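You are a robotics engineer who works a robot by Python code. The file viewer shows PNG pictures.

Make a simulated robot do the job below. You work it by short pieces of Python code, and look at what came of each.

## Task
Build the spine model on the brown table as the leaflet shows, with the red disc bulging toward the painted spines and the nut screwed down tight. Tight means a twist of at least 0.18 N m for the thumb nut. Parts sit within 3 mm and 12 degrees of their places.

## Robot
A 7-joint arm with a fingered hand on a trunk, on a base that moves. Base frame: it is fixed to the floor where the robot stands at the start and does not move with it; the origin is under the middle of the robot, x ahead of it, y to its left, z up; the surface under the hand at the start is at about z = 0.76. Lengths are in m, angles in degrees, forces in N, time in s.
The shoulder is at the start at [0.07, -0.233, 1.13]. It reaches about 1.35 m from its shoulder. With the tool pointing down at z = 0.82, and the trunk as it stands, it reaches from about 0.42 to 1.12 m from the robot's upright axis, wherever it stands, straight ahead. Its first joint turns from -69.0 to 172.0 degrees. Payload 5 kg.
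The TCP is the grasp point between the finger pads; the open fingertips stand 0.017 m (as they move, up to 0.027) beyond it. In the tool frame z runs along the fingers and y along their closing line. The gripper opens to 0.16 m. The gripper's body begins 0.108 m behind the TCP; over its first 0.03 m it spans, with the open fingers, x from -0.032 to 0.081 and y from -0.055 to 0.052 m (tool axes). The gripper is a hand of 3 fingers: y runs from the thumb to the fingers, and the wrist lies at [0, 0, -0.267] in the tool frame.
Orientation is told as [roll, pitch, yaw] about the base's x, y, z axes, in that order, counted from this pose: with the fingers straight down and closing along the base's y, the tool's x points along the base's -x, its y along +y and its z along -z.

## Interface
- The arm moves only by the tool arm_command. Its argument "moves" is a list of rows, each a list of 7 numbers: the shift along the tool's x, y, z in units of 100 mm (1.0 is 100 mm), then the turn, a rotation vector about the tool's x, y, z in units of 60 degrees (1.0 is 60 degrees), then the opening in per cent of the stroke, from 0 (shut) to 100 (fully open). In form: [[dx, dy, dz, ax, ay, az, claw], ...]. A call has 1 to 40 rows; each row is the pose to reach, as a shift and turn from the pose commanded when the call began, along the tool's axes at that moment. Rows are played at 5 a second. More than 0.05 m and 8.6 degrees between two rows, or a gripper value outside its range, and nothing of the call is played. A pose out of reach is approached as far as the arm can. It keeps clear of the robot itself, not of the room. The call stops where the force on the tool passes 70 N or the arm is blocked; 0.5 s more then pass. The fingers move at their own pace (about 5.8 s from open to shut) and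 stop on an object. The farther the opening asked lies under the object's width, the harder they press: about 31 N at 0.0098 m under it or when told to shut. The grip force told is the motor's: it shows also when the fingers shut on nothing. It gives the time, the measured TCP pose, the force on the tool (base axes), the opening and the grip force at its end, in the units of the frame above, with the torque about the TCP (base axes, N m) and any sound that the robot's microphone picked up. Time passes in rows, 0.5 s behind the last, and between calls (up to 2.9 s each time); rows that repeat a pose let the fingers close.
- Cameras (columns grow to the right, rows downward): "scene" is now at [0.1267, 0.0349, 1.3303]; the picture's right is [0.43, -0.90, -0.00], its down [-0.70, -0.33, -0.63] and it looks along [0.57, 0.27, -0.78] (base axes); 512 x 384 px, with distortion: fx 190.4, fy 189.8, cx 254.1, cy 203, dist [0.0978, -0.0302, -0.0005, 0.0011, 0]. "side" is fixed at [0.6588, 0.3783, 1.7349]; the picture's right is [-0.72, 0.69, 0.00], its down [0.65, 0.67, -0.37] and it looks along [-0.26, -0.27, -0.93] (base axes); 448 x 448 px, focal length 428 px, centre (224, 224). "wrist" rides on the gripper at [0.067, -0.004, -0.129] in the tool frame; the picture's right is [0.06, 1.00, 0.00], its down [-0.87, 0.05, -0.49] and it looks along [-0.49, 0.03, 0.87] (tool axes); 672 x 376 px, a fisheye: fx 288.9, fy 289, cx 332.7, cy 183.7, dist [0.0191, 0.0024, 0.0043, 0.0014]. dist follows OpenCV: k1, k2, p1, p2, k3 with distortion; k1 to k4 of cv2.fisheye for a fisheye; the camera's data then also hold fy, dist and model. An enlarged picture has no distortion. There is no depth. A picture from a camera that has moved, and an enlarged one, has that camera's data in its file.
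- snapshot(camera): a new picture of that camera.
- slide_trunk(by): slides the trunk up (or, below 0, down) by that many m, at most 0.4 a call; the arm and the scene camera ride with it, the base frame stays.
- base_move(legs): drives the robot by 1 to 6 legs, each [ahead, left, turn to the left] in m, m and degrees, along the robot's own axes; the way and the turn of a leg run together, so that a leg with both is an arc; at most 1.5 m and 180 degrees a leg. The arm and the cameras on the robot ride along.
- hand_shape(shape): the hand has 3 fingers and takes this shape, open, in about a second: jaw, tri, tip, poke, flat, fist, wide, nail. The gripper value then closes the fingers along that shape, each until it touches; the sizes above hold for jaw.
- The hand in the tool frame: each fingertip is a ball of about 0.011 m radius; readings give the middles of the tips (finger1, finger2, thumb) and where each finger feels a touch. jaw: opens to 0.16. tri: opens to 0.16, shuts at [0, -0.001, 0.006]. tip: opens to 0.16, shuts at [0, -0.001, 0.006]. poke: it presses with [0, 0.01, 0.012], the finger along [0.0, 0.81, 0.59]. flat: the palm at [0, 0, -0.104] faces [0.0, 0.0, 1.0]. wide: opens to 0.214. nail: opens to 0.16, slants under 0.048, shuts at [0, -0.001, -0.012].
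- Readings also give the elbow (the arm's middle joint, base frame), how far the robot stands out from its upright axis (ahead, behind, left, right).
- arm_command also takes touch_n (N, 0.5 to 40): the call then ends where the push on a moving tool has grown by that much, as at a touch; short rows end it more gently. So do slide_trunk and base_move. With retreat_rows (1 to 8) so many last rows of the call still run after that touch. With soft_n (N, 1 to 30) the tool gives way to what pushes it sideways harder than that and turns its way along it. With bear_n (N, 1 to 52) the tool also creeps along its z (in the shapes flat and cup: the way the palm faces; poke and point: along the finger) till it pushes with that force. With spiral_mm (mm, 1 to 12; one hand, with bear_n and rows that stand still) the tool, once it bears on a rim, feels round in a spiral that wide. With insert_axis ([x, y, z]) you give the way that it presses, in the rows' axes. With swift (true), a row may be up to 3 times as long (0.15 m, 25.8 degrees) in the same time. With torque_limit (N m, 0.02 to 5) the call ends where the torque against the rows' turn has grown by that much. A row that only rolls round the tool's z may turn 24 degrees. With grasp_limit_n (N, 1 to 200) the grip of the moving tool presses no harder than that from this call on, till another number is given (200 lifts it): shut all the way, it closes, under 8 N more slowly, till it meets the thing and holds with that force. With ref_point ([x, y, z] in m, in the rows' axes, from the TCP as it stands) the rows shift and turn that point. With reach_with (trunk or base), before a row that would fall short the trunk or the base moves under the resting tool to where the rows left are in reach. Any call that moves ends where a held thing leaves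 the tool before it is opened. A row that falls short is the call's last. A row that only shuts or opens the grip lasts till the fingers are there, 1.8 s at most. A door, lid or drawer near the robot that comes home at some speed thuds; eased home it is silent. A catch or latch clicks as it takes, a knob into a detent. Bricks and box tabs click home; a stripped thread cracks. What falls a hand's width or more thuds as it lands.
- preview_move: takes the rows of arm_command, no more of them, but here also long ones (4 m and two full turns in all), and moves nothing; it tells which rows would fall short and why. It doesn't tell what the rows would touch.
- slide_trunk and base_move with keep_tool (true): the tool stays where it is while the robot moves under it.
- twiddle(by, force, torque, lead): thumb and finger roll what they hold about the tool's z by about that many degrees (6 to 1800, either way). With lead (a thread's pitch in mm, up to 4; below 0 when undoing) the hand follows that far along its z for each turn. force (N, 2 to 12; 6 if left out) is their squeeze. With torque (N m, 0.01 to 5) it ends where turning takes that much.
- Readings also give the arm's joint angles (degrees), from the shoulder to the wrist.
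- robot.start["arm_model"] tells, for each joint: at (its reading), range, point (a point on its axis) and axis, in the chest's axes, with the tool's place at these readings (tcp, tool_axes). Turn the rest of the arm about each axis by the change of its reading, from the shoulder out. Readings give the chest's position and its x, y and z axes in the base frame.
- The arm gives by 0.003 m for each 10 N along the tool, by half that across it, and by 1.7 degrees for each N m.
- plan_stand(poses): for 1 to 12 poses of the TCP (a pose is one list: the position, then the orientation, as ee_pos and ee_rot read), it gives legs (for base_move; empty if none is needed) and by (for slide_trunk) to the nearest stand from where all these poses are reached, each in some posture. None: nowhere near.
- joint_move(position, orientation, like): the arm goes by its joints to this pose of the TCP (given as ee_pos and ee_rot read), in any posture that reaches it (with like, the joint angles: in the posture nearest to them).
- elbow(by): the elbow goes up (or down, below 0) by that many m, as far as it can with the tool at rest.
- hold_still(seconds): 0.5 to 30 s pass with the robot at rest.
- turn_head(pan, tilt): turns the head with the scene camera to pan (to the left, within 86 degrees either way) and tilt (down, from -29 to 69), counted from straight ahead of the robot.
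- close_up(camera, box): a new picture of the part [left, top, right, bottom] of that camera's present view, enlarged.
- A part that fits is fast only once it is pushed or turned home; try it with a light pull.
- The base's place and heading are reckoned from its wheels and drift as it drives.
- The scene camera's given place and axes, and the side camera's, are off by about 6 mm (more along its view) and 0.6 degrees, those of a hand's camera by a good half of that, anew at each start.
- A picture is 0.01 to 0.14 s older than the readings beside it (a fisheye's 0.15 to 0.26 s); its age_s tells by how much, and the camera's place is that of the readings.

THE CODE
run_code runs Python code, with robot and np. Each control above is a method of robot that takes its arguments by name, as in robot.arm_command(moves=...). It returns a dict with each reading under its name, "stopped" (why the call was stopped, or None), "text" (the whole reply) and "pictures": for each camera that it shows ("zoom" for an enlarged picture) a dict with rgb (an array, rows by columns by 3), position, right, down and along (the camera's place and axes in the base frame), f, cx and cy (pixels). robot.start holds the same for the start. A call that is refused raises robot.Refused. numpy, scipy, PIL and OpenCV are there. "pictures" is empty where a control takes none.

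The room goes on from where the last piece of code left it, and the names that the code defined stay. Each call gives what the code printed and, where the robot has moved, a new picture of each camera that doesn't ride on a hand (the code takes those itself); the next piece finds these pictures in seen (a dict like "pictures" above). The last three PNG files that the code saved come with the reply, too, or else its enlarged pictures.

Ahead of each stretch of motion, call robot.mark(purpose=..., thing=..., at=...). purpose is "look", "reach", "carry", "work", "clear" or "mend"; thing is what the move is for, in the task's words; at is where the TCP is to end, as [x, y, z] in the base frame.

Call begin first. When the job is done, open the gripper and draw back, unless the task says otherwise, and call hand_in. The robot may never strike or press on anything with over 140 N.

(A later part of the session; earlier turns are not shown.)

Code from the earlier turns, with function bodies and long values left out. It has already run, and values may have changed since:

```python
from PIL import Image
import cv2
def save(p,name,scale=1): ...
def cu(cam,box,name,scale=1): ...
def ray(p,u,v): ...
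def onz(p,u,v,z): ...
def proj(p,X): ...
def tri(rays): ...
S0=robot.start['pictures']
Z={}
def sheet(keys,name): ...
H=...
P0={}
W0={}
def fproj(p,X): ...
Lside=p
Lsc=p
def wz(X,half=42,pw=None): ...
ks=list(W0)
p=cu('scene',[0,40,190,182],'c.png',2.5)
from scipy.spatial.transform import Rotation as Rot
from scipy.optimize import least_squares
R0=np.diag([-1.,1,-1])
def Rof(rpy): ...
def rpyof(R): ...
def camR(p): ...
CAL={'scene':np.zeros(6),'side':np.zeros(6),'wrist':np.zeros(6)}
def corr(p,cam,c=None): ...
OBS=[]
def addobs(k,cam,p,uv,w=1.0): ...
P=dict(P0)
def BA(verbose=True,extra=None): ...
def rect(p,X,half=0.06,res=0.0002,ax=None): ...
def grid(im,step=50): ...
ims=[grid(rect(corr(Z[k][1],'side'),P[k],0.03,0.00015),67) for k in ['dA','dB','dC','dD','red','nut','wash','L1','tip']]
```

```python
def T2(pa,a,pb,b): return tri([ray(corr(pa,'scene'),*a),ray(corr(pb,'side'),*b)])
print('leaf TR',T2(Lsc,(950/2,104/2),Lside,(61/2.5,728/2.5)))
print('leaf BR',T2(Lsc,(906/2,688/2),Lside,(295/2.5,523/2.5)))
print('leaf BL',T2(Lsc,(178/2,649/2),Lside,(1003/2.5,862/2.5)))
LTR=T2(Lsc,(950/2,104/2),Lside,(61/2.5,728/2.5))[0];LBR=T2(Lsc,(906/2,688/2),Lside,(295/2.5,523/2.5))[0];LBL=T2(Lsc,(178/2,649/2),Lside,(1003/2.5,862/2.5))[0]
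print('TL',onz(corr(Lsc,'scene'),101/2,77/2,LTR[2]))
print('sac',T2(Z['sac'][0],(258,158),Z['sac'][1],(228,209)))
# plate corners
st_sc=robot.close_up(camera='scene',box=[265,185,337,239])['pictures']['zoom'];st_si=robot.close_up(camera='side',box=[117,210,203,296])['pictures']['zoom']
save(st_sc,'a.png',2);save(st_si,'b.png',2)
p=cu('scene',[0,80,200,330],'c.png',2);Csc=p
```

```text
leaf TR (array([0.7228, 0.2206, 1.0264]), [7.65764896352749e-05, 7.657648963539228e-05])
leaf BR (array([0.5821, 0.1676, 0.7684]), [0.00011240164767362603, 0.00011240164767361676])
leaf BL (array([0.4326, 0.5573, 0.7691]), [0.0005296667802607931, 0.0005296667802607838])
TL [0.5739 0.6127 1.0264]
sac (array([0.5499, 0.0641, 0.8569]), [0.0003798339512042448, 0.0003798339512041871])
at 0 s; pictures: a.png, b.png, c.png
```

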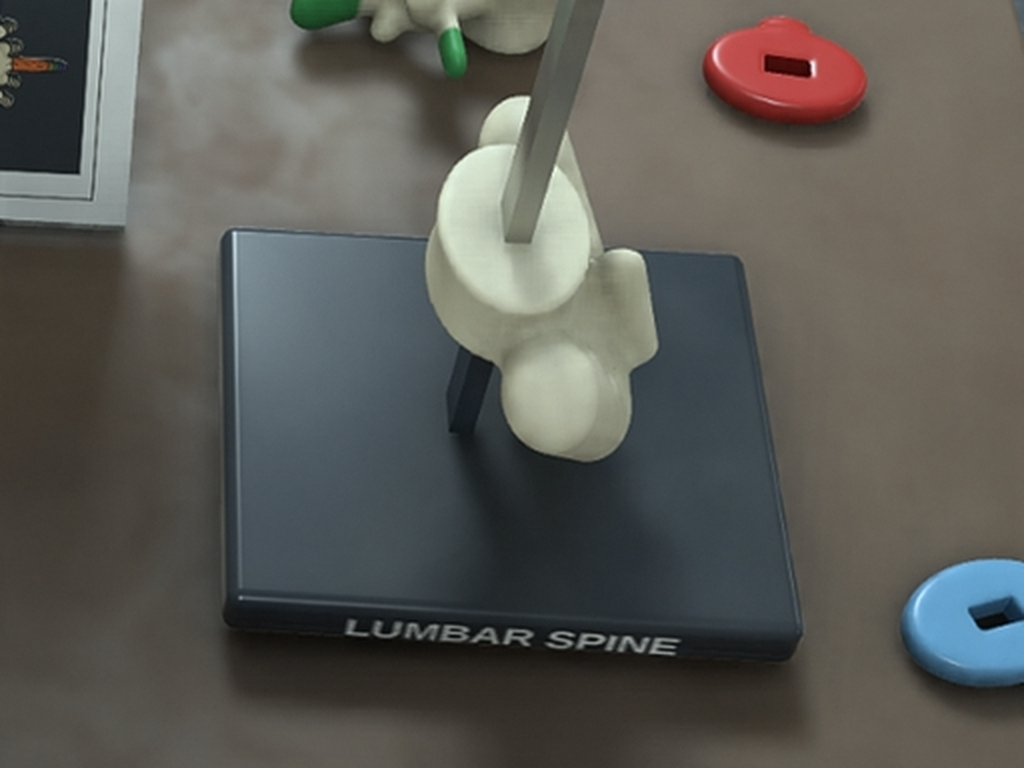

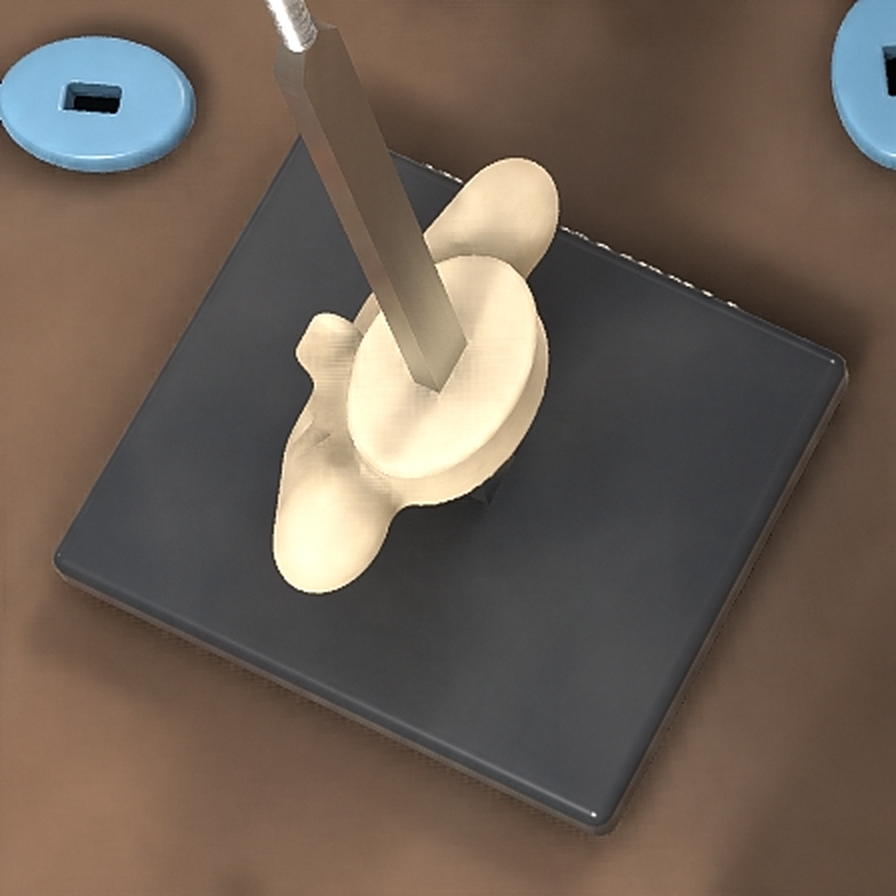

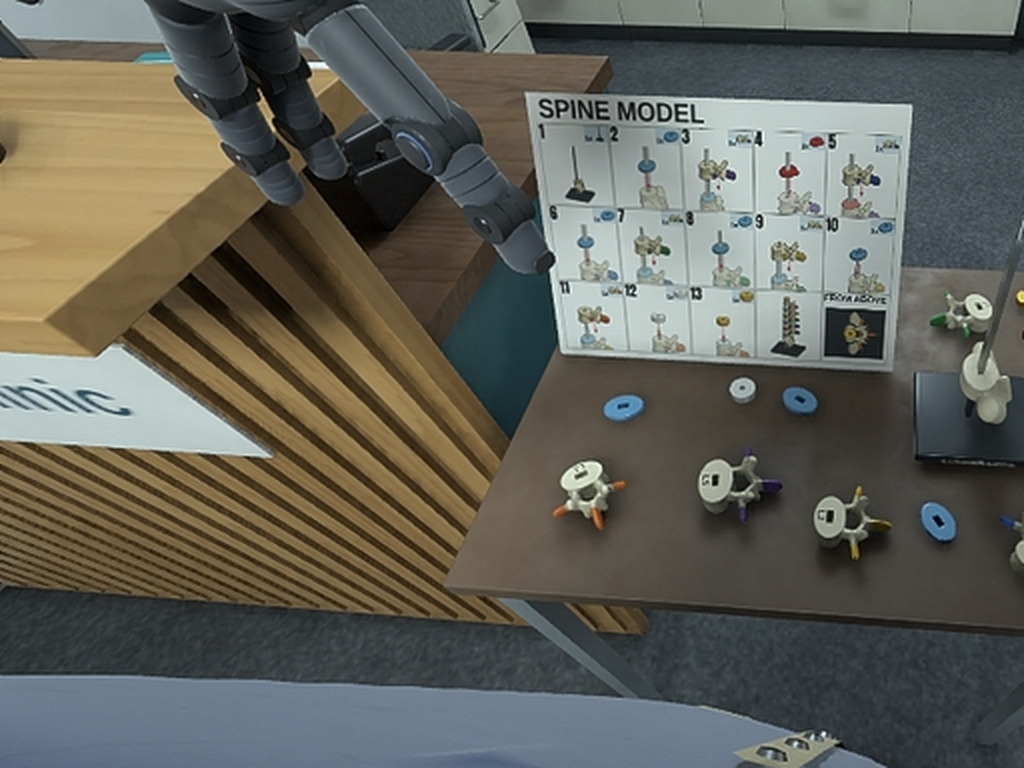

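```python
c1=T2(st_sc,(224/2,229/2),st_si,(602/2,826/2));c2=T2(st_sc,(227/2,602/2),st_si,(848/2,358/2));c3=T2(st_sc,(741/2,255/2),st_si,(52/2,565/2))
print(c1,c2,c3)
zt=c1[0][2]
def az(v): return float(np.degrees(np.arctan2(v[1],v[0])))
print(az(c1[0]-c2[0]),az(c3[0]-c1[0]),np.linalg.norm(c1[0]-c2[0]),np.linalg.norm(c1[0]-c3[0]))
def fray(p,u,v):
    x=(u-p['cx'])/p['f'];y=(v-p['cy'])/p['fy'];td=np.hypot(x,y);th=td;k=p['dist']
    for _ in range(20): th=td/(1+k[0]*th**2+k[1]*th**4+k[2]*th**6+k[3]*th**8)
    d=np.array(p['along'])*np.cos(th)+np.sin(th)*(np.array(p['right'])*x+np.array(p['down'])*y)/td
    return np.array(p['position']),d/np.linalg.norm(d)
w=corr(S0['wrist'],'wrist');o,d1=fray(w,838/1.5,60/1.5);_,d2=fray(w,838/1.5,250/1.5);n=np.cross(d1,d2)
for uv in [(45,320),(338,72)]:
    oo,dd=ray(corr(Csc,'scene'),uv[0]/2,uv[1]/2);print('counter',oo+dd*((o-oo)@n)/(dd@n))
def dirv(a): return np.array([np.cos(np.radians(a)),np.sin(np.radians(a)),0])
# ellipse fit on edges
from scipy.ndimage import map_coordinates,gaussian_filter
from scipy.optimize import minimize
def samp(p,X,img):
    uv=(fproj(p,X) if p.get('model')=='fisheye' else proj(p,X))-0.5
    return np.stack([map_coordinates(img[...,c],[uv[...,1],uv[...,0]],order=1,mode='nearest') for c in range(3)],-1)
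def ellfit(p,X,h,a,b,win=0.0015,mask=None,fixab=False):
    # h: heading of the short axis (spine direction); a long semi-axis
    img=gaussian_filter(p['rgb'].astype(float),(0.8,0.8,0));X=np.array(X,float);x=np.array([X[0],X[1],np.radians(h),a,b])
    t=np.linspace(0,2*np.pi,120,endpoint=False)
    if mask is not None: t=t[mask(t)]
    for wn in (win,win/2,win/3):
        e1=dirv(np.degrees(x[2]));e2=dirv(np.degrees(x[2])+90);C=np.array([x[0],x[1],X[2]])
        pts=C+np.outer(x[4]*np.cos(t),e1)+np.outer(x[3]*np.sin(t),e2);N=np.outer(np.cos(t)/x[4],e1)+np.outer(np.sin(t)/x[3],e2);N/=np.linalg.norm(N,axis=1)[:,None]
        s=np.linspace(-wn,wn,41);G=pts[:,None]+s[None,:,None]*N[:,None];I=samp(p,G,img);g=np.linalg.norm(np.gradient(I,axis=1),axis=2);j=g.argmax(1)
        ok=(j>0)&(j<40);E=G[np.arange(len(t)),j][ok]
        def r(y):
            d=E[:,:2]-y[:2];u=d@np.array([np.cos(y[2]),np.sin(y[2])]);v=d@np.array([-np.sin(y[2]),np.cos(y[2])])
            f=np.sqrt((u/y[4])**2+(v/y[3])**2);gr=np.hypot(u/y[4]**2,v/y[3]**2)/f
            return np.r_[(f-1)/gr*1000,(y[3:]-[a,b])*(1e5 if fixab else 0)]
        s_=least_squares(r,x,loss='cauchy',f_scale=0.1,x_scale=[.001,.001,.02,.001,.001]);x=s_.x
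    return np.array([x[0],x[1],X[2]]),float(np.degrees(x[2])),x[3],x[4],float(np.median(abs(s_.fun)))
HD={'L5':-65,'L4':6,'L3':125,'L2':-71,'L1':-125,'dA':37,'dB':-9,'dC':-35,'dD':39,'red':12}
AB={'L5':(.025,.018),'L4':(.024,.017),'L3':(.023,.0165),'L2':(.022,.016),'L1':(.021,.015)}
for k in HD:
    out=[]
    for p,c in ((Z[k][1],'side'),(Z[k][0],'scene')):
        X=P[k].copy()
        if k not in AB: X[2]-=0.0045
        r=ellfit(corr(p,c),X,HD[k],*AB.get(k,(.0228,.016)))
        print(k,c,((r[0]-X)*1000).round(2),round(r[1],1),round(r[2]*2000,1),round(r[3]*2000,1),round(r[4],2))
for p,c in ((Z['sac'][1],'side'),(Z['sac'][0],'scene')):
    print(ellfit(corr(p,c),[.5499,.0638,.857],-70,.025,.018))
e=dirv(-70)
ims=[grid(rect(corr(p,c),np.array([.55,.0635,zt]),0.09,0.0003,(e,dirv(20))),33) for p,c in ((st_si,'side'),(st_sc,'scene'))]
Image.fromarray(np.hstack(ims)).save('a.png')
ims=[grid(rect(corr(Z['tip'][1],'side'),P['tip']+[0,0,-.025]-e*0.003,0.03,0.0001,(dirv(200),np.array([0,0,1.]))),100),grid(rect(corr(Z['tip'][0],'scene'),P['tip']+[0,0,-.025],0.03,0.0001,(dirv(-86),np.array([0,0,1.]))),100)]
Image.fromarray(np.hstack(ims)).save('b.png')
```

```text
(array([0.5834, 0.1401, 0.7798]), [1.0236120457647278e-05, 1.0236120457670932e-05]) (array([0.4734, 0.0984, 0.7804]), [0.00021280016923010624, 0.000212800169230101]) (array([0.6326, 0.0124, 0.7799]), [0.00036813118482567083, 0.0003681311848256324])
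20.753480875412517 -68.9239497182723 0.11763731359461285 0.13680685471382262
counter [0.148  0.4778 1.1267]
counter [0.385  0.5634 1.1349]
L5 side [0.24 0.29 0.  ] -64.1 50.4 35.4 0.07
L5 scene [-0.36 -0.49  0.  ] -63.3 50.5 35.4 0.1
L4 side [0.17 0.4  0.  ] 6.2 48.5 34.2 0.07
L4 scene [-0.16  0.19  0.  ] 6.5 48.3 34.2 0.09
L3 side [-0.2   0.11  0.  ] 128.0 46.5 32.7 0.07
L3 scene [-0.3 -0.3  0. ] 130.1 46.2 32.4 0.14
L2 side [0.24 0.34 0.  ] -69.5 44.8 31.5 0.06
L2 scene [ 0.12 -0.19  0.  ] -69.4 43.3 31.3 0.1
L1 side [0.42 0.01 0.  ] -125.1 42.7 30.3 0.05
L1 scene [-0.31 -0.89  0.  ] -127.4 42.7 30.0 0.1
dA side [-0.29 -0.05  0.  ] 36.8 46.2 32.8 0.04
dA scene [0.46 0.68 0.  ] 28.4 46.8 36.3 0.14
dB side [-0.45 -0.03  0.  ] -11.8 46.2 32.7 0.03
dB scene [0.17 0.5  0.  ] -18.6 47.7 34.6 0.1
dC side [-0.01 -0.    0.  ] -36.8 47.2 32.5 0.05
dC scene [0.36 0.19 0.  ] -41.0 46.8 33.6 0.08
dD side [-0.38 -0.41  0.  ] 38.3 46.5 33.7 0.06
dD scene [ 0.48 -0.64  0.  ] 49.3 46.8 33.8 0.1
red side [ 0.42 -0.01  0.  ] 12.8 46.6 32.6 0.06
red scene [-0.42  0.03  0.  ] 16.4 45.7 35.2 0.1
(array([0.5497, 0.0643, 0.857 ]), -68.64069889053948, np.float64(0.025382115605548216), np.float64(0.017443579441709423), 0.07815758044544466)
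(array([0.5495, 0.0634, 0.857 ]), -70.20476693875125, np.float64(0.025694947021794538), np.float64(0.0182444764190533), 0.09220363720550195)
at 0 s; pictures: a.png, b.png
```

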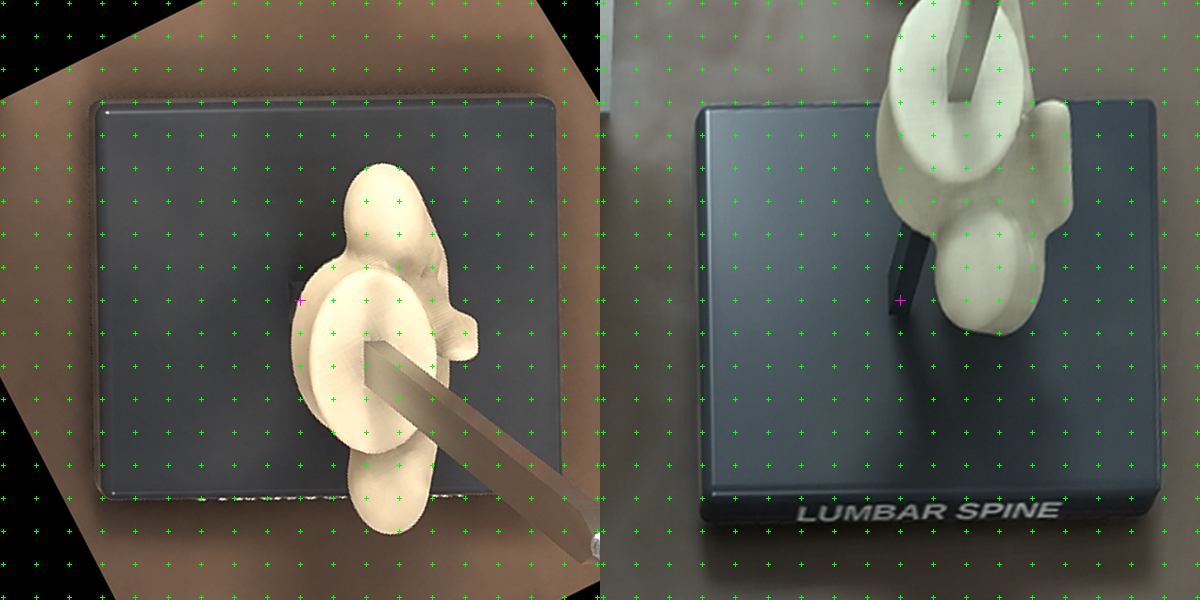

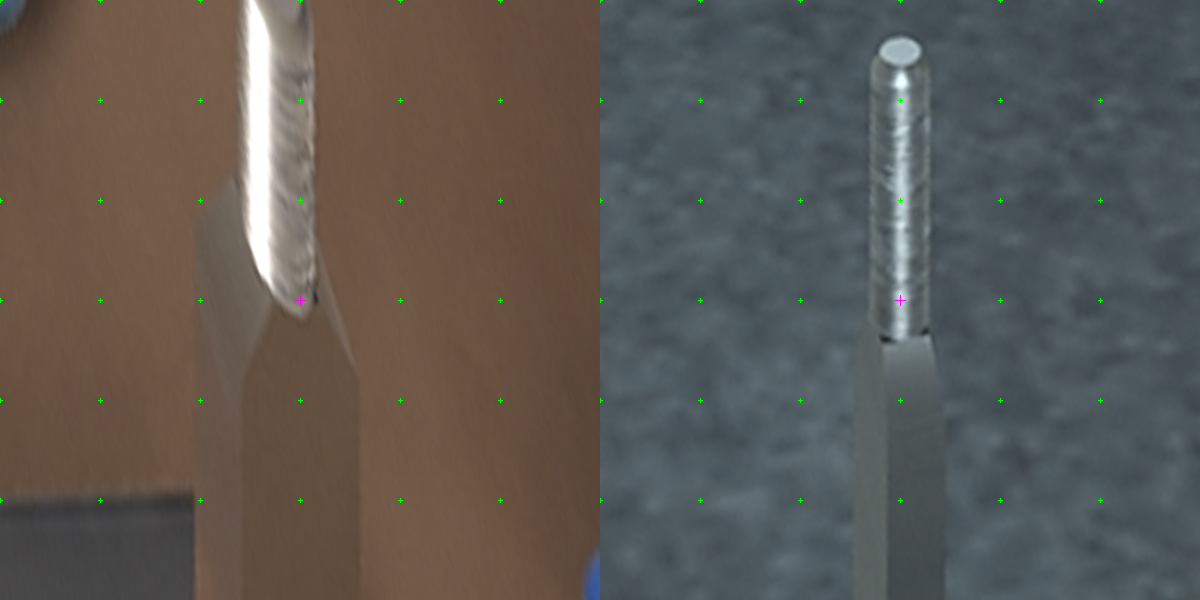

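```python
HD={'L5':-63.8,'L4':6.3,'L3':128.3,'L2':-69.5,'L1':-125.5,'dA':36.8,'dB':-11.3,'dC':-36.5,'dD':38.5,'red':13.0}
HS=-69.0
AM=robot.start['arm_model'];Q0=np.array(AM['at']);QR=np.array(AM['range']);AP=np.array(AM['point']);AX=np.array(AM['axis']);AX/=np.linalg.norm(AX,axis=1)[:,None]
def rodr(a,t):
    K=np.array([[0,-a[2],a[1]],[a[2],0,-a[0]],[-a[1],a[0],0]]);return np.eye(3)+np.sin(t)*K+(1-np.cos(t))*K@K
CH=np.array(robot.start['chest position']);CHR=np.array(robot.start['chest axes']).T
def fk(q,ch=None,chr_=None):
    R=(CHR if chr_ is None else chr_).copy();t=(CH if ch is None else ch).copy();ps=[];axs=[]
    for i in range(7):
        ps.append(R@AP[i]+t);axs.append(R@AX[i]);Ri=rodr(AX[i],np.radians(q[i]-Q0[i]));t=t+R@(AP[i]-Ri@AP[i]);R=R@Ri
    return R@np.array(AM['tcp'])+t,R@np.array(AM['tool_axes']).T,np.array(ps),np.array(axs)
def ik(p,R,q,ch=None,chr_=None,it=80):
    q=np.array(q,float);mid=QR.mean(1);hw=(QR[:,1]-QR[:,0])/2
    for i in range(it):
        x,Rx,ps,axs=fk(q,ch,chr_);e=np.r_[p-x,0.3*Rot.from_matrix(R@Rx.T).as_rotvec()]
        J=np.vstack([np.cross(axs,x-ps).T,0.3*axs.T]);Ji=J.T@np.linalg.inv(J@J.T+1e-4*np.eye(6))
        g=-((q-mid)/hw)**5*0.15*(i<it-8)
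        dq=Ji@e+(np.eye(7)-Ji@J)@g;dq*=min(1,0.3/(abs(dq).max()+1e-9));q=np.clip(q+np.degrees(dq),QR[:,0],QR[:,1])
    return q,np.linalg.norm(e),np.minimum(q-QR[:,0],QR[:,1]-q).min()
print(fk(Q0)[0],fk(Q0)[2])
def Rg(yaw,tilt=0):
    # yaw as ee_rot; tilt>0 : the wrist leans toward the camera side (heading yaw+180)
    return Rof([0,-tilt,yaw])
print(Rg(0,30))
ROD=np.array([0.5498,0.0636,1.0542])
for name,X in [('rodtop',ROD+[0,0,.03]),('rodlow',ROD-[0,0,.18])]+[(k,P[k]) for k in ['dC','dD','dB','dA','L1','L5','L2','L4','L3','red','wash']]:
    for tilt in (0,30):
        s=''
        for yaw in range(-180,180,30):
            best=None
            for q7 in (-120,0,120):
                q,e,m=ik(X,Rg(yaw,tilt),[100,10,-70,100,-50,50,q7],it=40)
                if e<0.002 and (best is None or m>best[1]): best=(q,m)
            s+=f' {yaw}:'+('--' if best is None else f'{best[1]:.0f}({best[0][6]:.0f})')
        print(name,tilt,s)
```

```text
[0.2874 0.3831 1.1355] [[ 0.071  -0.1453  1.1302]
 [ 0.071  -0.2332  1.1303]
 [ 0.1897 -0.1804  1.2373]
 [ 0.4508 -0.0228  1.4884]
 [ 0.2398  0.3469  1.4754]
 [ 0.2869  0.3831  1.4022]
 [ 0.2871  0.3831  1.3472]]
[[-0.866  0.     0.5  ]
 [ 0.     1.     0.   ]
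 [-0.5    0.    -0.866]]
rodtop 0  -180:25(-74) -150:19(-106) -120:23(-136) -90:9(-163) -60:10(162) -30:16(133) 0:17(103) 30:17(73) 60:18(43) 90:18(13) 120:20(-16) 150:23(-45)
rodtop 30  -180:20(-90) -150:19(-127) -120:11(-155) -90:-- -60:8(163) -30:11(144) 0:11(120) 30:8(87) 60:10(50) 90:17(15) 120:25(-16) 150:32(-49)
rodlow 0  -180:20(-71) -150:20(-101) -120:20(-131) -90:12(-160) -60:4(168) -30:18(138) 0:19(108) 30:20(79) 60:20(49) 90:20(19) 120:20(-11) 150:20(-41)
rodlow 30  -180:23(-82) -150:20(-116) -120:15(-142) -90:9(-162) -60:-- -30:13(158) 0:6(132) 30:3(91) 60:5(45) 90:13(7) 120:22(-25) 150:30(-53)
dC 0  -180:6(-54) -150:6(-84) -120:6(-114) -90:6(-144) -60:-- -30:6(156) 0:6(126) 30:6(96) 60:6(66) 90:6(36) 120:6(6) 150:6(-24)
dC 30  -180:21(-73) -150:21(-99) -120:16(-122) -90:8(-142) -60:3(-160) -30:-- 0:-- 30:-- 60:-- 90:-- 120:7(-19) 150:15(-46)
dD 0  -180:14(-82) -150:14(-111) -120:14(-141) -90:1(-171) -60:14(158) -30:14(128) 0:14(98) 30:14(68) 60:14(38) 90:14(8) 120:14(-22) 150:14(-52)
dD 30  -180:22(-96) -150:15(-123) -120:16(-144) -90:10(-162) -60:-- -30:6(159) 0:-- 30:-- 60:4(22) 90:12(-13) 120:21(-41) 150:24(-69)
dB 0  -180:16(-62) -150:16(-91) -120:15(-121) -90:14(-150) -60:-- -30:17(147) 0:16(118) 30:16(88) 60:16(58) 90:16(28) 120:16(-2) 150:16(-32)
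dB 30  -180:19(-77) -150:7(-107) -120:-- -90:-- -60:-- -30:-- 0:2(141) 30:13(106) 60:15(58) 90:20(15) 120:28(-17) 150:29(-43)
dA 0  -180:-- -150:-- -120:-- -90:-- -60:-- -30:-- 0:-- 30:-- 60:-- 90:-- 120:-- 150:--
dA 30  -180:1(-68) -150:-- -120:-- -90:-- -60:-- -30:-- 0:-- 30:-- 60:5(71) 90:14(28) 120:16(-7) 150:11(-37)
L1 0  -180:-- -150:-- -120:-- -90:-- -60:-- -30:-- 0:-- 30:-- 60:-- 90:-- 120:-- 150:--
L1 30  -180:3(-56) -150:-- -120:-- -90:-- -60:-- -30:-- 0:-- 30:-- 60:-- 90:9(43) 120:14(5) 150:11(-26)
L5 0  -180:8(-44) -150:8(-74) -120:8(-104) -90:7(-133) -60:6(-162) -30:7(165) 0:8(136) 30:8(106) 60:8(76) 90:8(46) 120:8(16) 150:8(-14)
L5 30  -180:17(-60) -150:6(-89) -120:-- -90:-- -60:-- -30:-- 0:-- 30:-- 60:7(86) 90:9(37) 120:16(-0) 150:25(-31)
L2 0  -180:10(-44) -150:10(-74) -120:10(-104) -90:10(-134) -60:9(-163) -30:6(166) 0:10(136) 30:10(106) 60:10(76) 90:10(46) 120:10(16) 150:10(-14)
L2 30  -180:23(-63) -150:18(-90) -120:7(-116) -90:-- -60:-- -30:-- 0:-- 30:-- 60:-- 90:-- 120:7(-6) 150:16(-35)
L4 0  -180:-- -150:-- -120:-- -90:-- -60:-- -30:-- 0:-- 30:-- 60:-- 90:-- 120:-- 150:--
L4 30  -180:15(-79) -150:16(-103) -120:14(-124) -90:9(-142) -60:2(-158) -30:-- 0:-- 30:-- 60:-- 90:-- 120:3(-26) 150:10(-53)
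L3 0  -180:25(-87) -150:22(-119) -120:24(-147) -90:0(-172) -60:14(148) -30:16(119) 0:18(90) 30:18(60) 60:19(30) 90:20(0) 120:22(-29) 150:24(-58)
L3 30  -180:19(-106) -150:8(-137) -120:3(-161) -90:-- -60:5(159) -30:10(139) 0:15(108) 30:22(65) 60:28(24) 90:34(-9) 120:33(-39) 150:25(-68)
red 0  -180:24(-92) -150:21(-123) -120:21(-151) -90:-- -60:14(145) -30:16(116) 0:17(86) 30:17(56) 60:18(26) 90:19(-4) 120:21(-33) 150:23(-62)
red 30  -180:17(-111) -150:10(-139) -120:7(-162) -90:-- -60:7(159) -30:10(137) 0:15(103) 30:21(57) 60:26(15) 90:33(-15) 120:31(-45) 150:25(-75)
wash 0  -180:9(-61) -150:9(-90) -120:9(-120) -90:8(-149) -60:0(-172) -30:10(148) 0:9(119) 30:9(89) 60:9(59) 90:9(29) 120:9(-1) 150:9(-31)
wash 30  -180:13(-75) -150:0(-107) -120:-- -90:-- -60:-- -30:-- 0:-- 30:7(107) 60:21(61) 90:25(19) 120:29(-14) 150:23(-44)
at 0 s; pictures: none, as the robot has not moved
```

```python
import itertools,time
GR={'dC':(143.5,25),'L5':(116.2,25),'red':(193,25),'L4':(186.3,25),'dD':(218.5,20),'L3':(-51.7,0),'dB':(168.7,0),'L2':(110.5,0),'dA':(36.8,0),'L1':(54.5,0),'wash':(111,0),'nut':(111,0)}
poses=[(k,P[k]-[0,0,.003],Rg(*GR[k])) for k in GR]+[('top',ROD+[0,0,.04],Rg(111,0)),('top25',ROD+[0,0,.04],Rg(111,25)),('low',ROD-[0,0,.19],Rg(111,25))]
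print([p[0] for p in poses])
def evalstand(dx,dy,dth,dz):
    Rz=Rot.from_euler('z',dth,degrees=True).as_matrix();ch=Rz@CH+[dx,dy,dz];out=[]
    for k,X,R in poses:
        yaw=rpyof(R)[2];q7=(105+dth-yaw+180)%360-180
        q,e,m=ik(X,R,[100,10,-70,100,-50,50,np.clip(q7,-160,160)],ch,Rz@CHR,it=50);out.append(int(m) if e<0.002 else -1)
    return out
for a in [(0,0,0,0),(0,0,0,.1),(0,0,0,.2),(0,0,0,.3),(0,0,0,-.1),(0,0,20,0),(0,0,20,.1),(0,0,20,.2),(-.1,0,0,0),(-.1,0,20,0),(-.1,0,20,.1),(-.15,0,20,0),(-.15,0.05,20,0),(-.15,0.05,20,.1),(-.2,0.05,20,0)]:
    print(a,evalstand(*a))
print(robot.plan_stand(poses=[list(map(float,np.r_[X,rpyof(R)])) for k,X,R in poses[:12]])['text'])
```

```text
['dC', 'L5', 'red', 'L4', 'dD', 'L3', 'dB', 'L2', 'dA', 'L1', 'wash', 'nut', 'top', 'top25', 'low']
(0, 0, 0, 0) [11, 16, 15, 12, 15, 14, 15, 10, -1, -1, 8, 16, 17, 23, 18]
(0, 0, 0, 0.1) [16, 19, 15, 16, 15, 14, 14, 13, -1, -1, 8, 16, 19, 20, 20]
(0, 0, 0, 0.2) [22, 24, 14, 17, 14, 14, 15, 16, -1, -1, 8, 16, 19, 18, 24]
(0, 0, 0, 0.3) [22, 25, 14, 16, 14, 14, 14, 14, -1, -1, 9, 17, 19, 19, 26]
(0, 0, 0, -0.1) [9, 14, 15, 11, 15, 14, 17, 9, -1, -1, 10, 16, 14, 22, 19]
(0, 0, 20, 0) [1, 6, 10, 2, 9, 11, 19, 0, 14, 10, 19, 12, 10, 13, 7]
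(0, 0, 20, 0.1) [6, 10, 12, 6, 10, 12, 18, 4, 13, 9, 18, 14, 11, 9, 9]
(0, 0, 20, 0.2) [13, 17, 13, 13, 11, 13, 17, 11, 14, 9, 17, 15, 9, 7, 14]
(-0.1, 0, 0, 0) [22, 25, 6, 17, 14, 13, 17, 19, -1, -1, 10, 14, 16, 22, 24]
(-0.1, 0, 20, 0) [12, 14, 9, 11, 8, 11, 17, 8, 18, 17, 18, 12, 9, 14, 19]
(-0.1, 0, 20, 0.1) [17, 18, 10, 12, 9, 12, 17, 12, 17, 16, 18, 13, 11, 16, 21]
(-0.15, 0, 20, 0) [18, 19, 8, 10, 8, 10, 17, 13, 18, 19, 17, 11, 8, 14, 19]
(-0.15, 0.05, 20, 0) [16, 15, 7, 8, 6, 10, 16, 9, 18, 20, 17, 10, 6, 11, 17]
(-0.15, 0.05, 20, 0.1) [18, 18, 9, 9, 8, 12, 16, 12, 17, 18, 17, 13, 8, 14, 20]
(-0.2, 0.05, 20, 0) [16, 20, 0, 7, 6, 10, 16, 14, 18, 19, 16, 10, 6, 11, 17]
legs: [[0.0, 0.0, 15.0]]
by: -0.2
at 0 s; pictures: scene, side
```

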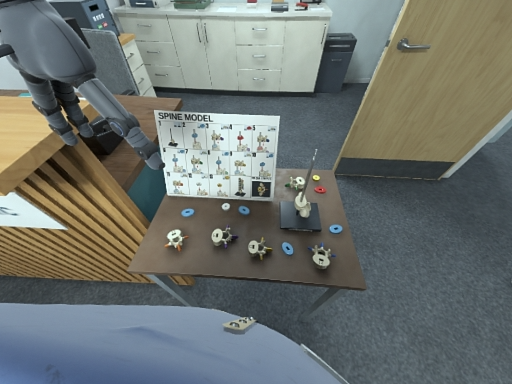

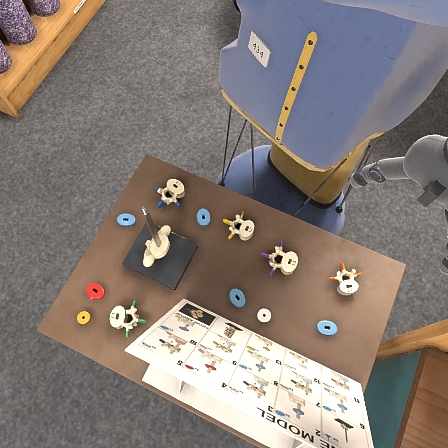

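```python
for a in [(0,0,12,0),(0,0,12,.1),(0,0,15,.0),(0,0,15,.08),(0,0,15,.15),(-.04,0,15,0),(-.04,-0.015,15,.08)]:
    print(a,evalstand(*a))
p=cu('side',[180,0,448,268],'a.png',2)
r=robot.snapshot(camera='wrist');print(r['text']);print(r.keys())
```

```text
(0, 0, 12, 0) [5, 10, 13, 6, 12, 13, 20, 4, 7, 3, 20, 14, 13, 17, 12]
(0, 0, 12, 0.1) [10, 14, 13, 10, 12, 13, 18, 8, 6, 2, 18, 15, 15, 13, 14]
(0, 0, 15, 0.0) [3, 9, 12, 4, 11, 12, 19, 3, 9, 6, 20, 13, 12, 15, 10]
(0, 0, 15, 0.08) [7, 12, 12, 7, 11, 13, 19, 6, 9, 5, 19, 14, 14, 12, 11]
(0, 0, 15, 0.15) [11, 15, 13, 12, 11, 13, 18, 9, 9, 4, 17, 15, 12, 10, 14]
(-0.04, 0, 15, 0) [8, 12, 11, 9, 10, 12, 19, 6, 11, 8, 19, 13, 11, 18, 15]
(-0.04, -0.015, 15, 0.08) [12, 16, 12, 13, 11, 13, 18, 10, 9, 6, 18, 14, 14, 18, 17]
taken
dict_keys(['stopped', 'text', 'taken', 'pictures'])
at 0 s; pictures: a.png
```

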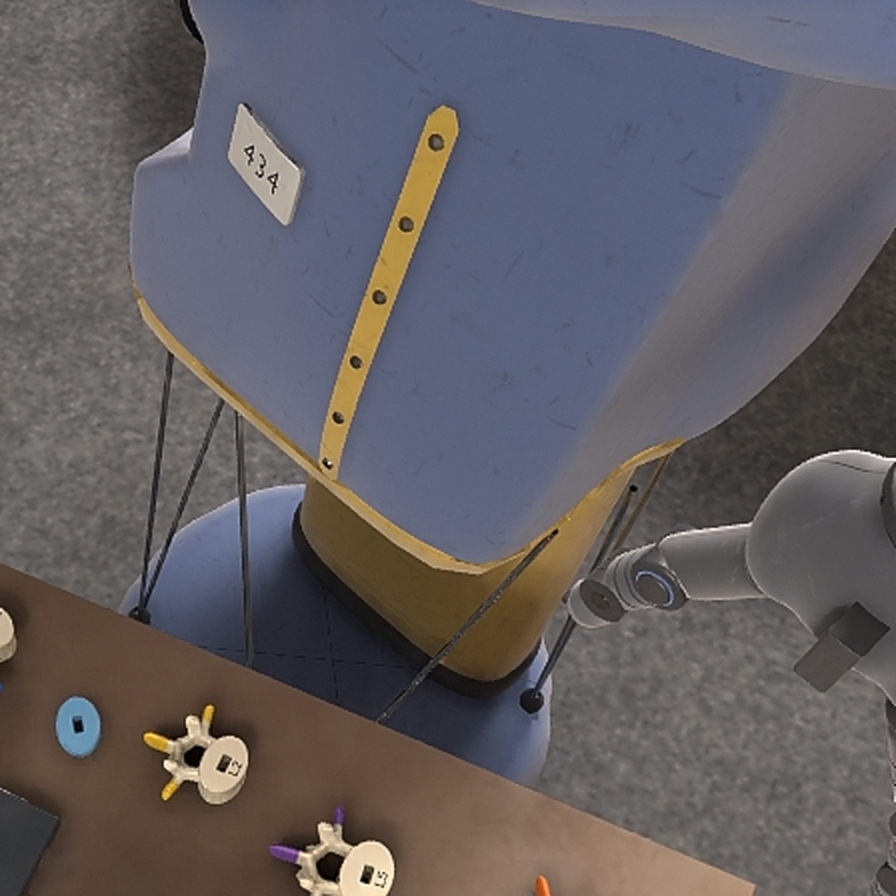

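```python
p=cu('side',[190,0,290,100],'a.png',1.5)
p=cu('wrist',[100,0,450,130],'b.png',1.5)
```

```text
at 0 s; pictures: a.png, b.png
```

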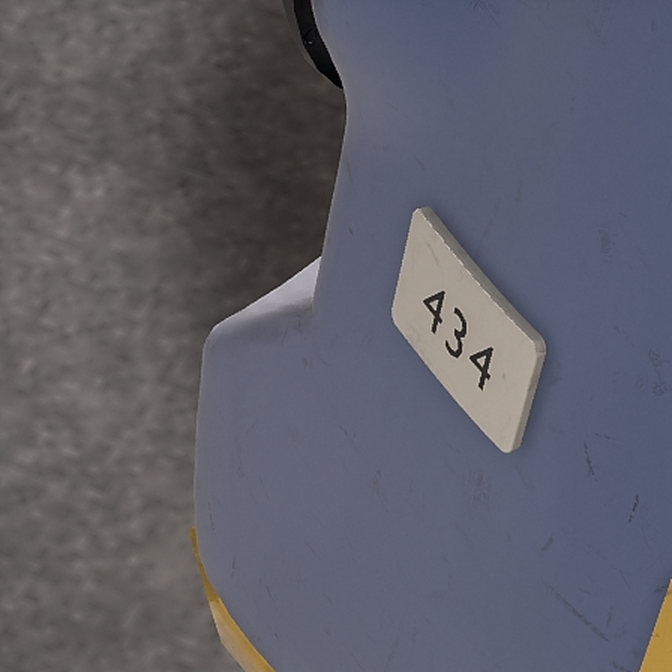

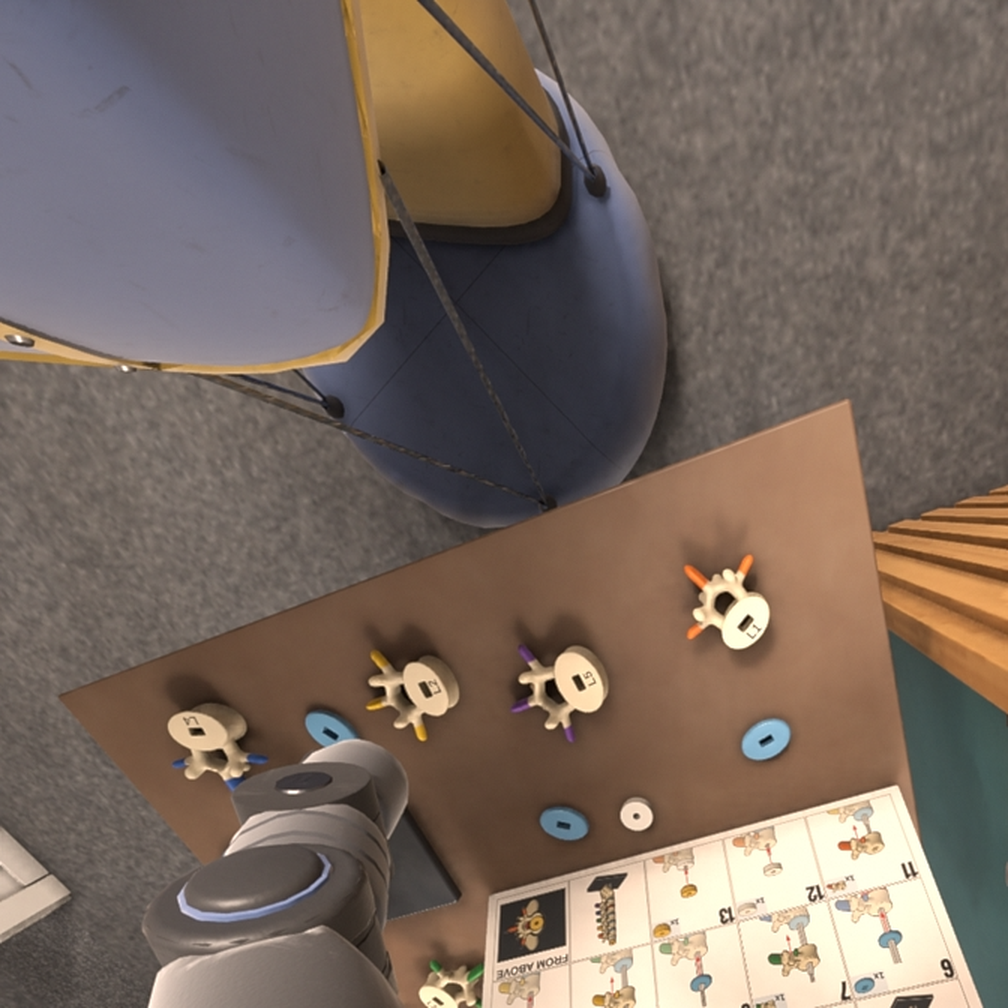

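```python
robot.mark(purpose='reach',thing='first blue disc',at=[0.415,0.052,0.78])
r=robot.base_move(legs=[[-0.05,0.0,16]],keep_tool=True);print(r['text'])
r=robot.hand_shape(shape='tip');print(r['text']);LAST=r
pw=robot.snapshot(camera='wrist')['pictures']['wrist'];save(pw,'a.png',1.5)
p=cu('scene',[0,10,260,205],'b.png',2)
```

```text
time: 2.7
ee_pos: [0.2885, 0.3845, 1.134]
ee_rot: [-0.1, 0.0, 0.2]
wrist_force: [-0.5, 0.8, 0.8]
ft_torque: [0.0, 0.03, 0.01]
width: 0.16
grip_force: 0.1
shape: jaw
fingertips: [[0.015, 0.0899, 0.0056], [-0.015, 0.0909, 0.0062], [-0.0002, -0.0923, 0.0055]]
joint angles: [129.6, -4.8, -80.9, 104.2, -83.7, 39.2, 130.2]
elbow: [0.4671, -0.0139, 1.4915]
trunk travel left (down, up): [-0.52, 0.42]
robot x, y, heading: [-0.0506, -0.0053, 16.2]
stands out: [0.598, 0.28, 0.387, 0.308]
chest position: [-0.0457, -0.0068, 1.1292]
chest axes: [[0.961, 0.2767, -0.0031], [-0.2767, 0.961, 0.0005], [0.0032, 0.0004, 1.0]]
head pan, tilt: [25.4, 50.8]
time: 3.6
ee_pos: [0.2893, 0.3842, 1.1352]
ee_rot: [-0.1, 0.0, 0.2]
wrist_force: [-0.2, -0.9, 0.6]
ft_torque: [-0.01, -0.01, 0.0]
width: 0.16
grip_force: 0.0
shape: tip
fingertips: [[0.015, 0.0899, 0.0056], [-0.015, 0.0909, 0.0062], [-0.0002, -0.0923, 0.0055]]
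joint angles: [129.6, -4.8, -80.9, 104.2, -83.8, 39.2, 130.2]
elbow: [0.4671, -0.0139, 1.4915]
trunk travel left (down, up): [-0.52, 0.42]
robot x, y, heading: [-0.0506, -0.0053, 16.1]
stands out: [0.598, 0.28, 0.387, 0.308]
chest position: [-0.0452, -0.0068, 1.1291]
chest axes: [[0.9611, 0.2762, -0.0036], [-0.2762, 0.9611, 0.0006], [0.0036, 0.0004, 1.0]]
head pan, tilt: [25.4, 50.8]
at 4 s; pictures: scene, side, a.png, b.png
```

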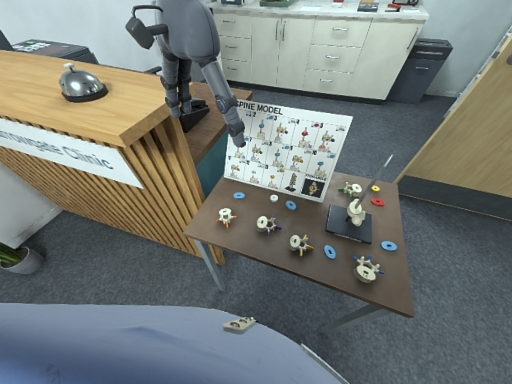

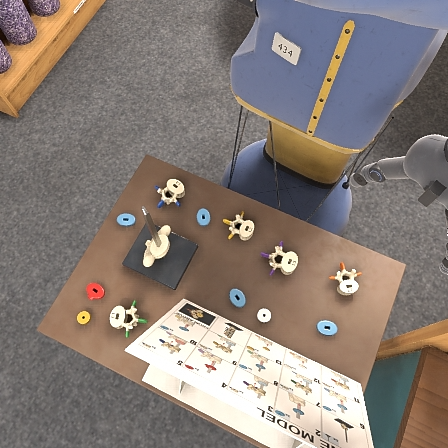

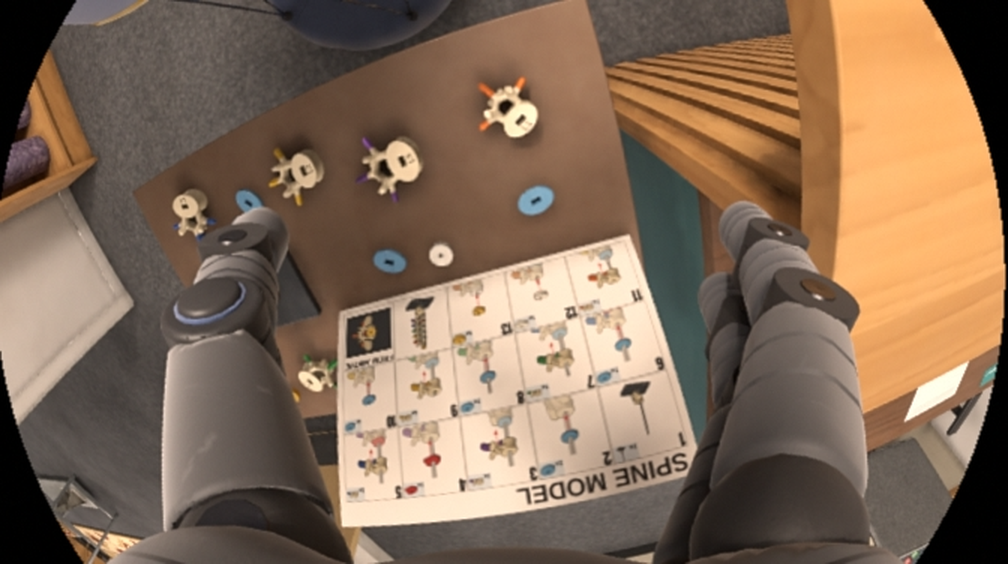

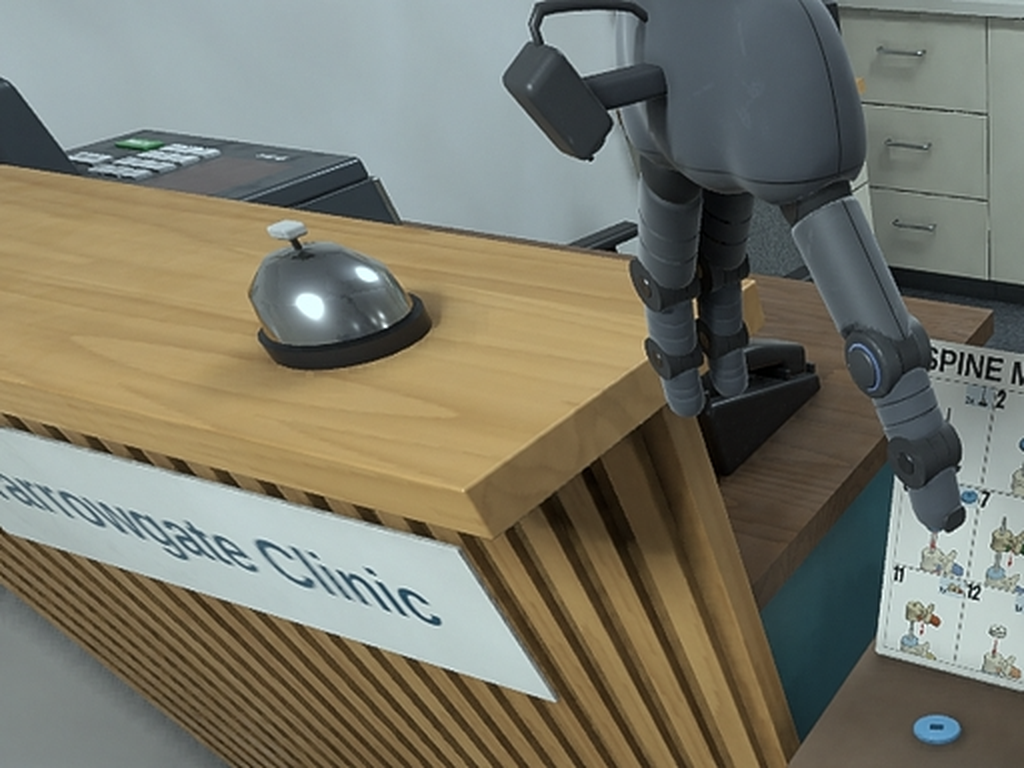

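```python
CH=np.array(LAST['chest position']);CHR=np.array(LAST['chest axes']).T
def sproj(p,X):
    if p.get('model')=='fisheye': return fproj(p,X)
    if 'dist' not in p: return proj(p,X)
    c=(np.asarray(X)-p['position'])@camR(p)
    return cv2.projectPoints(c.reshape(1,1,3),np.zeros(3),np.zeros(3),np.array([[p['f'],0,p['cx']],[0,p['fy'],p['cy']],[0,0,1]]),np.array(p['dist']))[0].ravel()
SZ={'scene':(512,384,32,24),'side':(448,448,28,28),'wrist':(672,376,56,56)}
def snap(cam): return robot.snapshot(camera=cam)['pictures'][cam]
def zoom(cam,X,k=1.0,full=None):
    full=full or snap(cam);W,Hh,a,b=SZ[cam];a*=k;b*=k
    u,v=sproj(corr(full,cam),X)
    if not(0<u<W and 0<v<Hh): return None
    u=min(max(u,a),W-a);v=min(max(v,b),Hh-b)
    return robot.close_up(camera=cam,box=[float(u-a),float(v-b),float(u+a),float(v+b)])['pictures']['zoom']
AB={'L5':(.0252,.0177),'L4':(.0242,.0171),'L3':(.0232,.0163),'L2':(.0223,.0157),'L1':(.0213,.0151),'wash':(.015,.015),'nut':(.0137,.0137)}
DISCS=['dA','dB','dC','dD','red']
for k in DISCS: P[k]=P[k]-[0,0,.0045];AB[k]=(.0231,.0165)
HD['wash']=HD['nut']=0
VIEWS=[]   # (cam, pose-noise sd, [(key,p,uv)])
def measure(k,cam,p,win=0.002,search=0.008,X=None):
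    q=corr(p,cam);X=np.array(P[k] if X is None else X,float)
    img=gaussian_filter(p['rgb'].astype(float),(1.5,1.5,0));t=np.linspace(0,2*np.pi,48,endpoint=False);e1=dirv(HD[k]);e2=dirv(HD[k]+90);a,b=AB[k]
    def ring(d): return np.outer((b+d)*np.cos(t),e1)+np.outer((a+d)*np.sin(t),e2)
    if search>0:
        g=np.arange(-search,search+1e-9,0.0005);O=np.stack(np.meshgrid(g,g,[0]),-1).reshape(-1,3)
        sc=np.sqrt(np.linalg.norm(samp(q,X+O[:,None]+ring(-.0008),img)-samp(q,X+O[:,None]+ring(.0008),img),axis=2)).mean(1)
        hb,ha=(.002,.002) if k in('wash','nut') else (.0022,.005)
        sc+=0.5*np.sqrt(np.linalg.norm(samp(q,X+O[:,None]+np.outer(hb*np.cos(t),e1)+np.outer(ha*np.sin(t),e2),img)-samp(q,X+O[:,None]+np.outer((hb+.003)*np.cos(t),e1)+np.outer((ha+.004)*np.sin(t),e2),img),axis=2)).mean(1)
        X=X+O[sc.argmax()]
    r=ellfit(q,X,HD[k],a,b,win=win if k in DISCS else 0.001)
    im=rect(q,r[0],0.03,0.00025);cv2.ellipse(im,((119.5,119.5),(r[3]*8000,r[2]*8000),-r[1]),(0,255,0),1);cv2.drawMarker(im,(120,120),(255,0,255),0,8);cv2.putText(im,k+' '+cam,(2,12),0,0.45,(255,255,0))
    return r,proj(q,r[0]),im
def tile(ims,name,n=6):
    ims=list(ims)
    while len(ims)%n and len(ims)>n: ims.append(np.zeros_like(ims[0]))
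    Image.fromarray(np.vstack([np.hstack(ims[i:i+n]) for i in range(0,len(ims),n)])).save(name)
def nop(p): return {a:b for a,b in p.items() if a!='rgb'}
def view(cam,keys,name,kz=1.0,search=0.008):
    full=snap(cam);ob={};ims=[]
    for k in keys:
        p=zoom(cam,P[k],kz,full)
        if p is None: continue
        r,uv,im=measure(k,cam,p,search=search);ob[k]=(nop(p),uv);ims.append(im)
        print(cam,k,((r[0]-P[k])*1000).round(1)[:2],round(r[1],1),round(r[2]*2000,1),round(r[3]*2000,1),round(r[4],2))
    if ims: tile(ims,name)
    return ob
ALL=['dA','dB','dC','dD','red','L1','L2','L3','L4','L5','wash','nut']
vside=view('side',ALL,'a.png');vsc=view('scene',ALL,'b.png');vw1=view('wrist',['dA','dB','L1','L2','L3','L4','L5','wash'],'c.png',0.7)
```

```text
side dA [-0.3 -0.1] 36.8 46.2 32.8 0.04
side dB [-0.4 -0. ] -12.0 46.1 32.7 0.04
side dC [-0. -0.] -36.8 47.2 32.4 0.04
side dD [-0.4 -0.5] 38.2 46.4 33.7 0.04
side red [0.4 0. ] 12.9 46.7 32.6 0.06
side L1 [ 0.4 -0. ] -125.3 42.8 30.3 0.08
side L2 [0.2 0.4] -69.6 44.8 31.6 0.07
side L3 [-0.2  0.1] 128.1 46.5 32.7 0.06
side L4 [0.2 0.4] 6.7 48.5 34.3 0.08
side L5 [0.2 0.3] -64.1 50.5 35.4 0.08
side wash [0. 0.] 12.9 29.8 29.8 0.05
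side nut [-0.  0.] -841.7 27.4 27.4 0.09
scene dA [0.7 2. ] 32.9 45.7 33.2 0.08
scene dB [0.5 1.6] -12.0 45.3 33.2 0.11
scene dC [-1.   0.5] -42.4 46.9 34.1 0.07
scene dD [ 1.1 -0.2] 39.5 44.7 31.0 0.12
scene red [2.3 0.1] 10.8 42.9 32.2 0.17
scene L1 [-1.7 -0.5] -125.6 42.7 30.5 0.1
scene L2 [-1.9 -0.1] -68.4 44.8 31.3 0.07
scene L3 [-2.5  0.1] 129.1 45.7 32.4 0.12
scene L4 [-2.   0.8] 7.0 48.3 34.5 0.08
scene L5 [-1.6  0.1] -63.8 50.3 35.4 0.09
scene wash [-1.8  0.1] 847.8 30.2 29.6 0.11
scene nut [-2.5  0.1] -904.3 26.9 27.7 0.11
wrist dA [ 0.7 -0. ] 36.7 46.1 33.8 0.04
wrist dB [ 0.4 -0.3] -8.5 46.3 35.1 0.07
wrist L1 [ 0.1 -0.2] -126.0 42.7 30.3 0.06
wrist L2 [0.1 0.4] -68.7 44.6 31.7 0.08
wrist L3 [-0.4  0.1] 129.3 45.6 32.3 0.12
wrist L4 [-0.1  0.7] 7.6 48.6 34.3 0.07
wrist L5 [0.1 0.1] -64.3 50.4 35.4 0.07
wrist wash [ 0.  -0.1] -20.7 29.8 29.8 0.04
at 4 s; pictures: a.png, b.png, c.png
```

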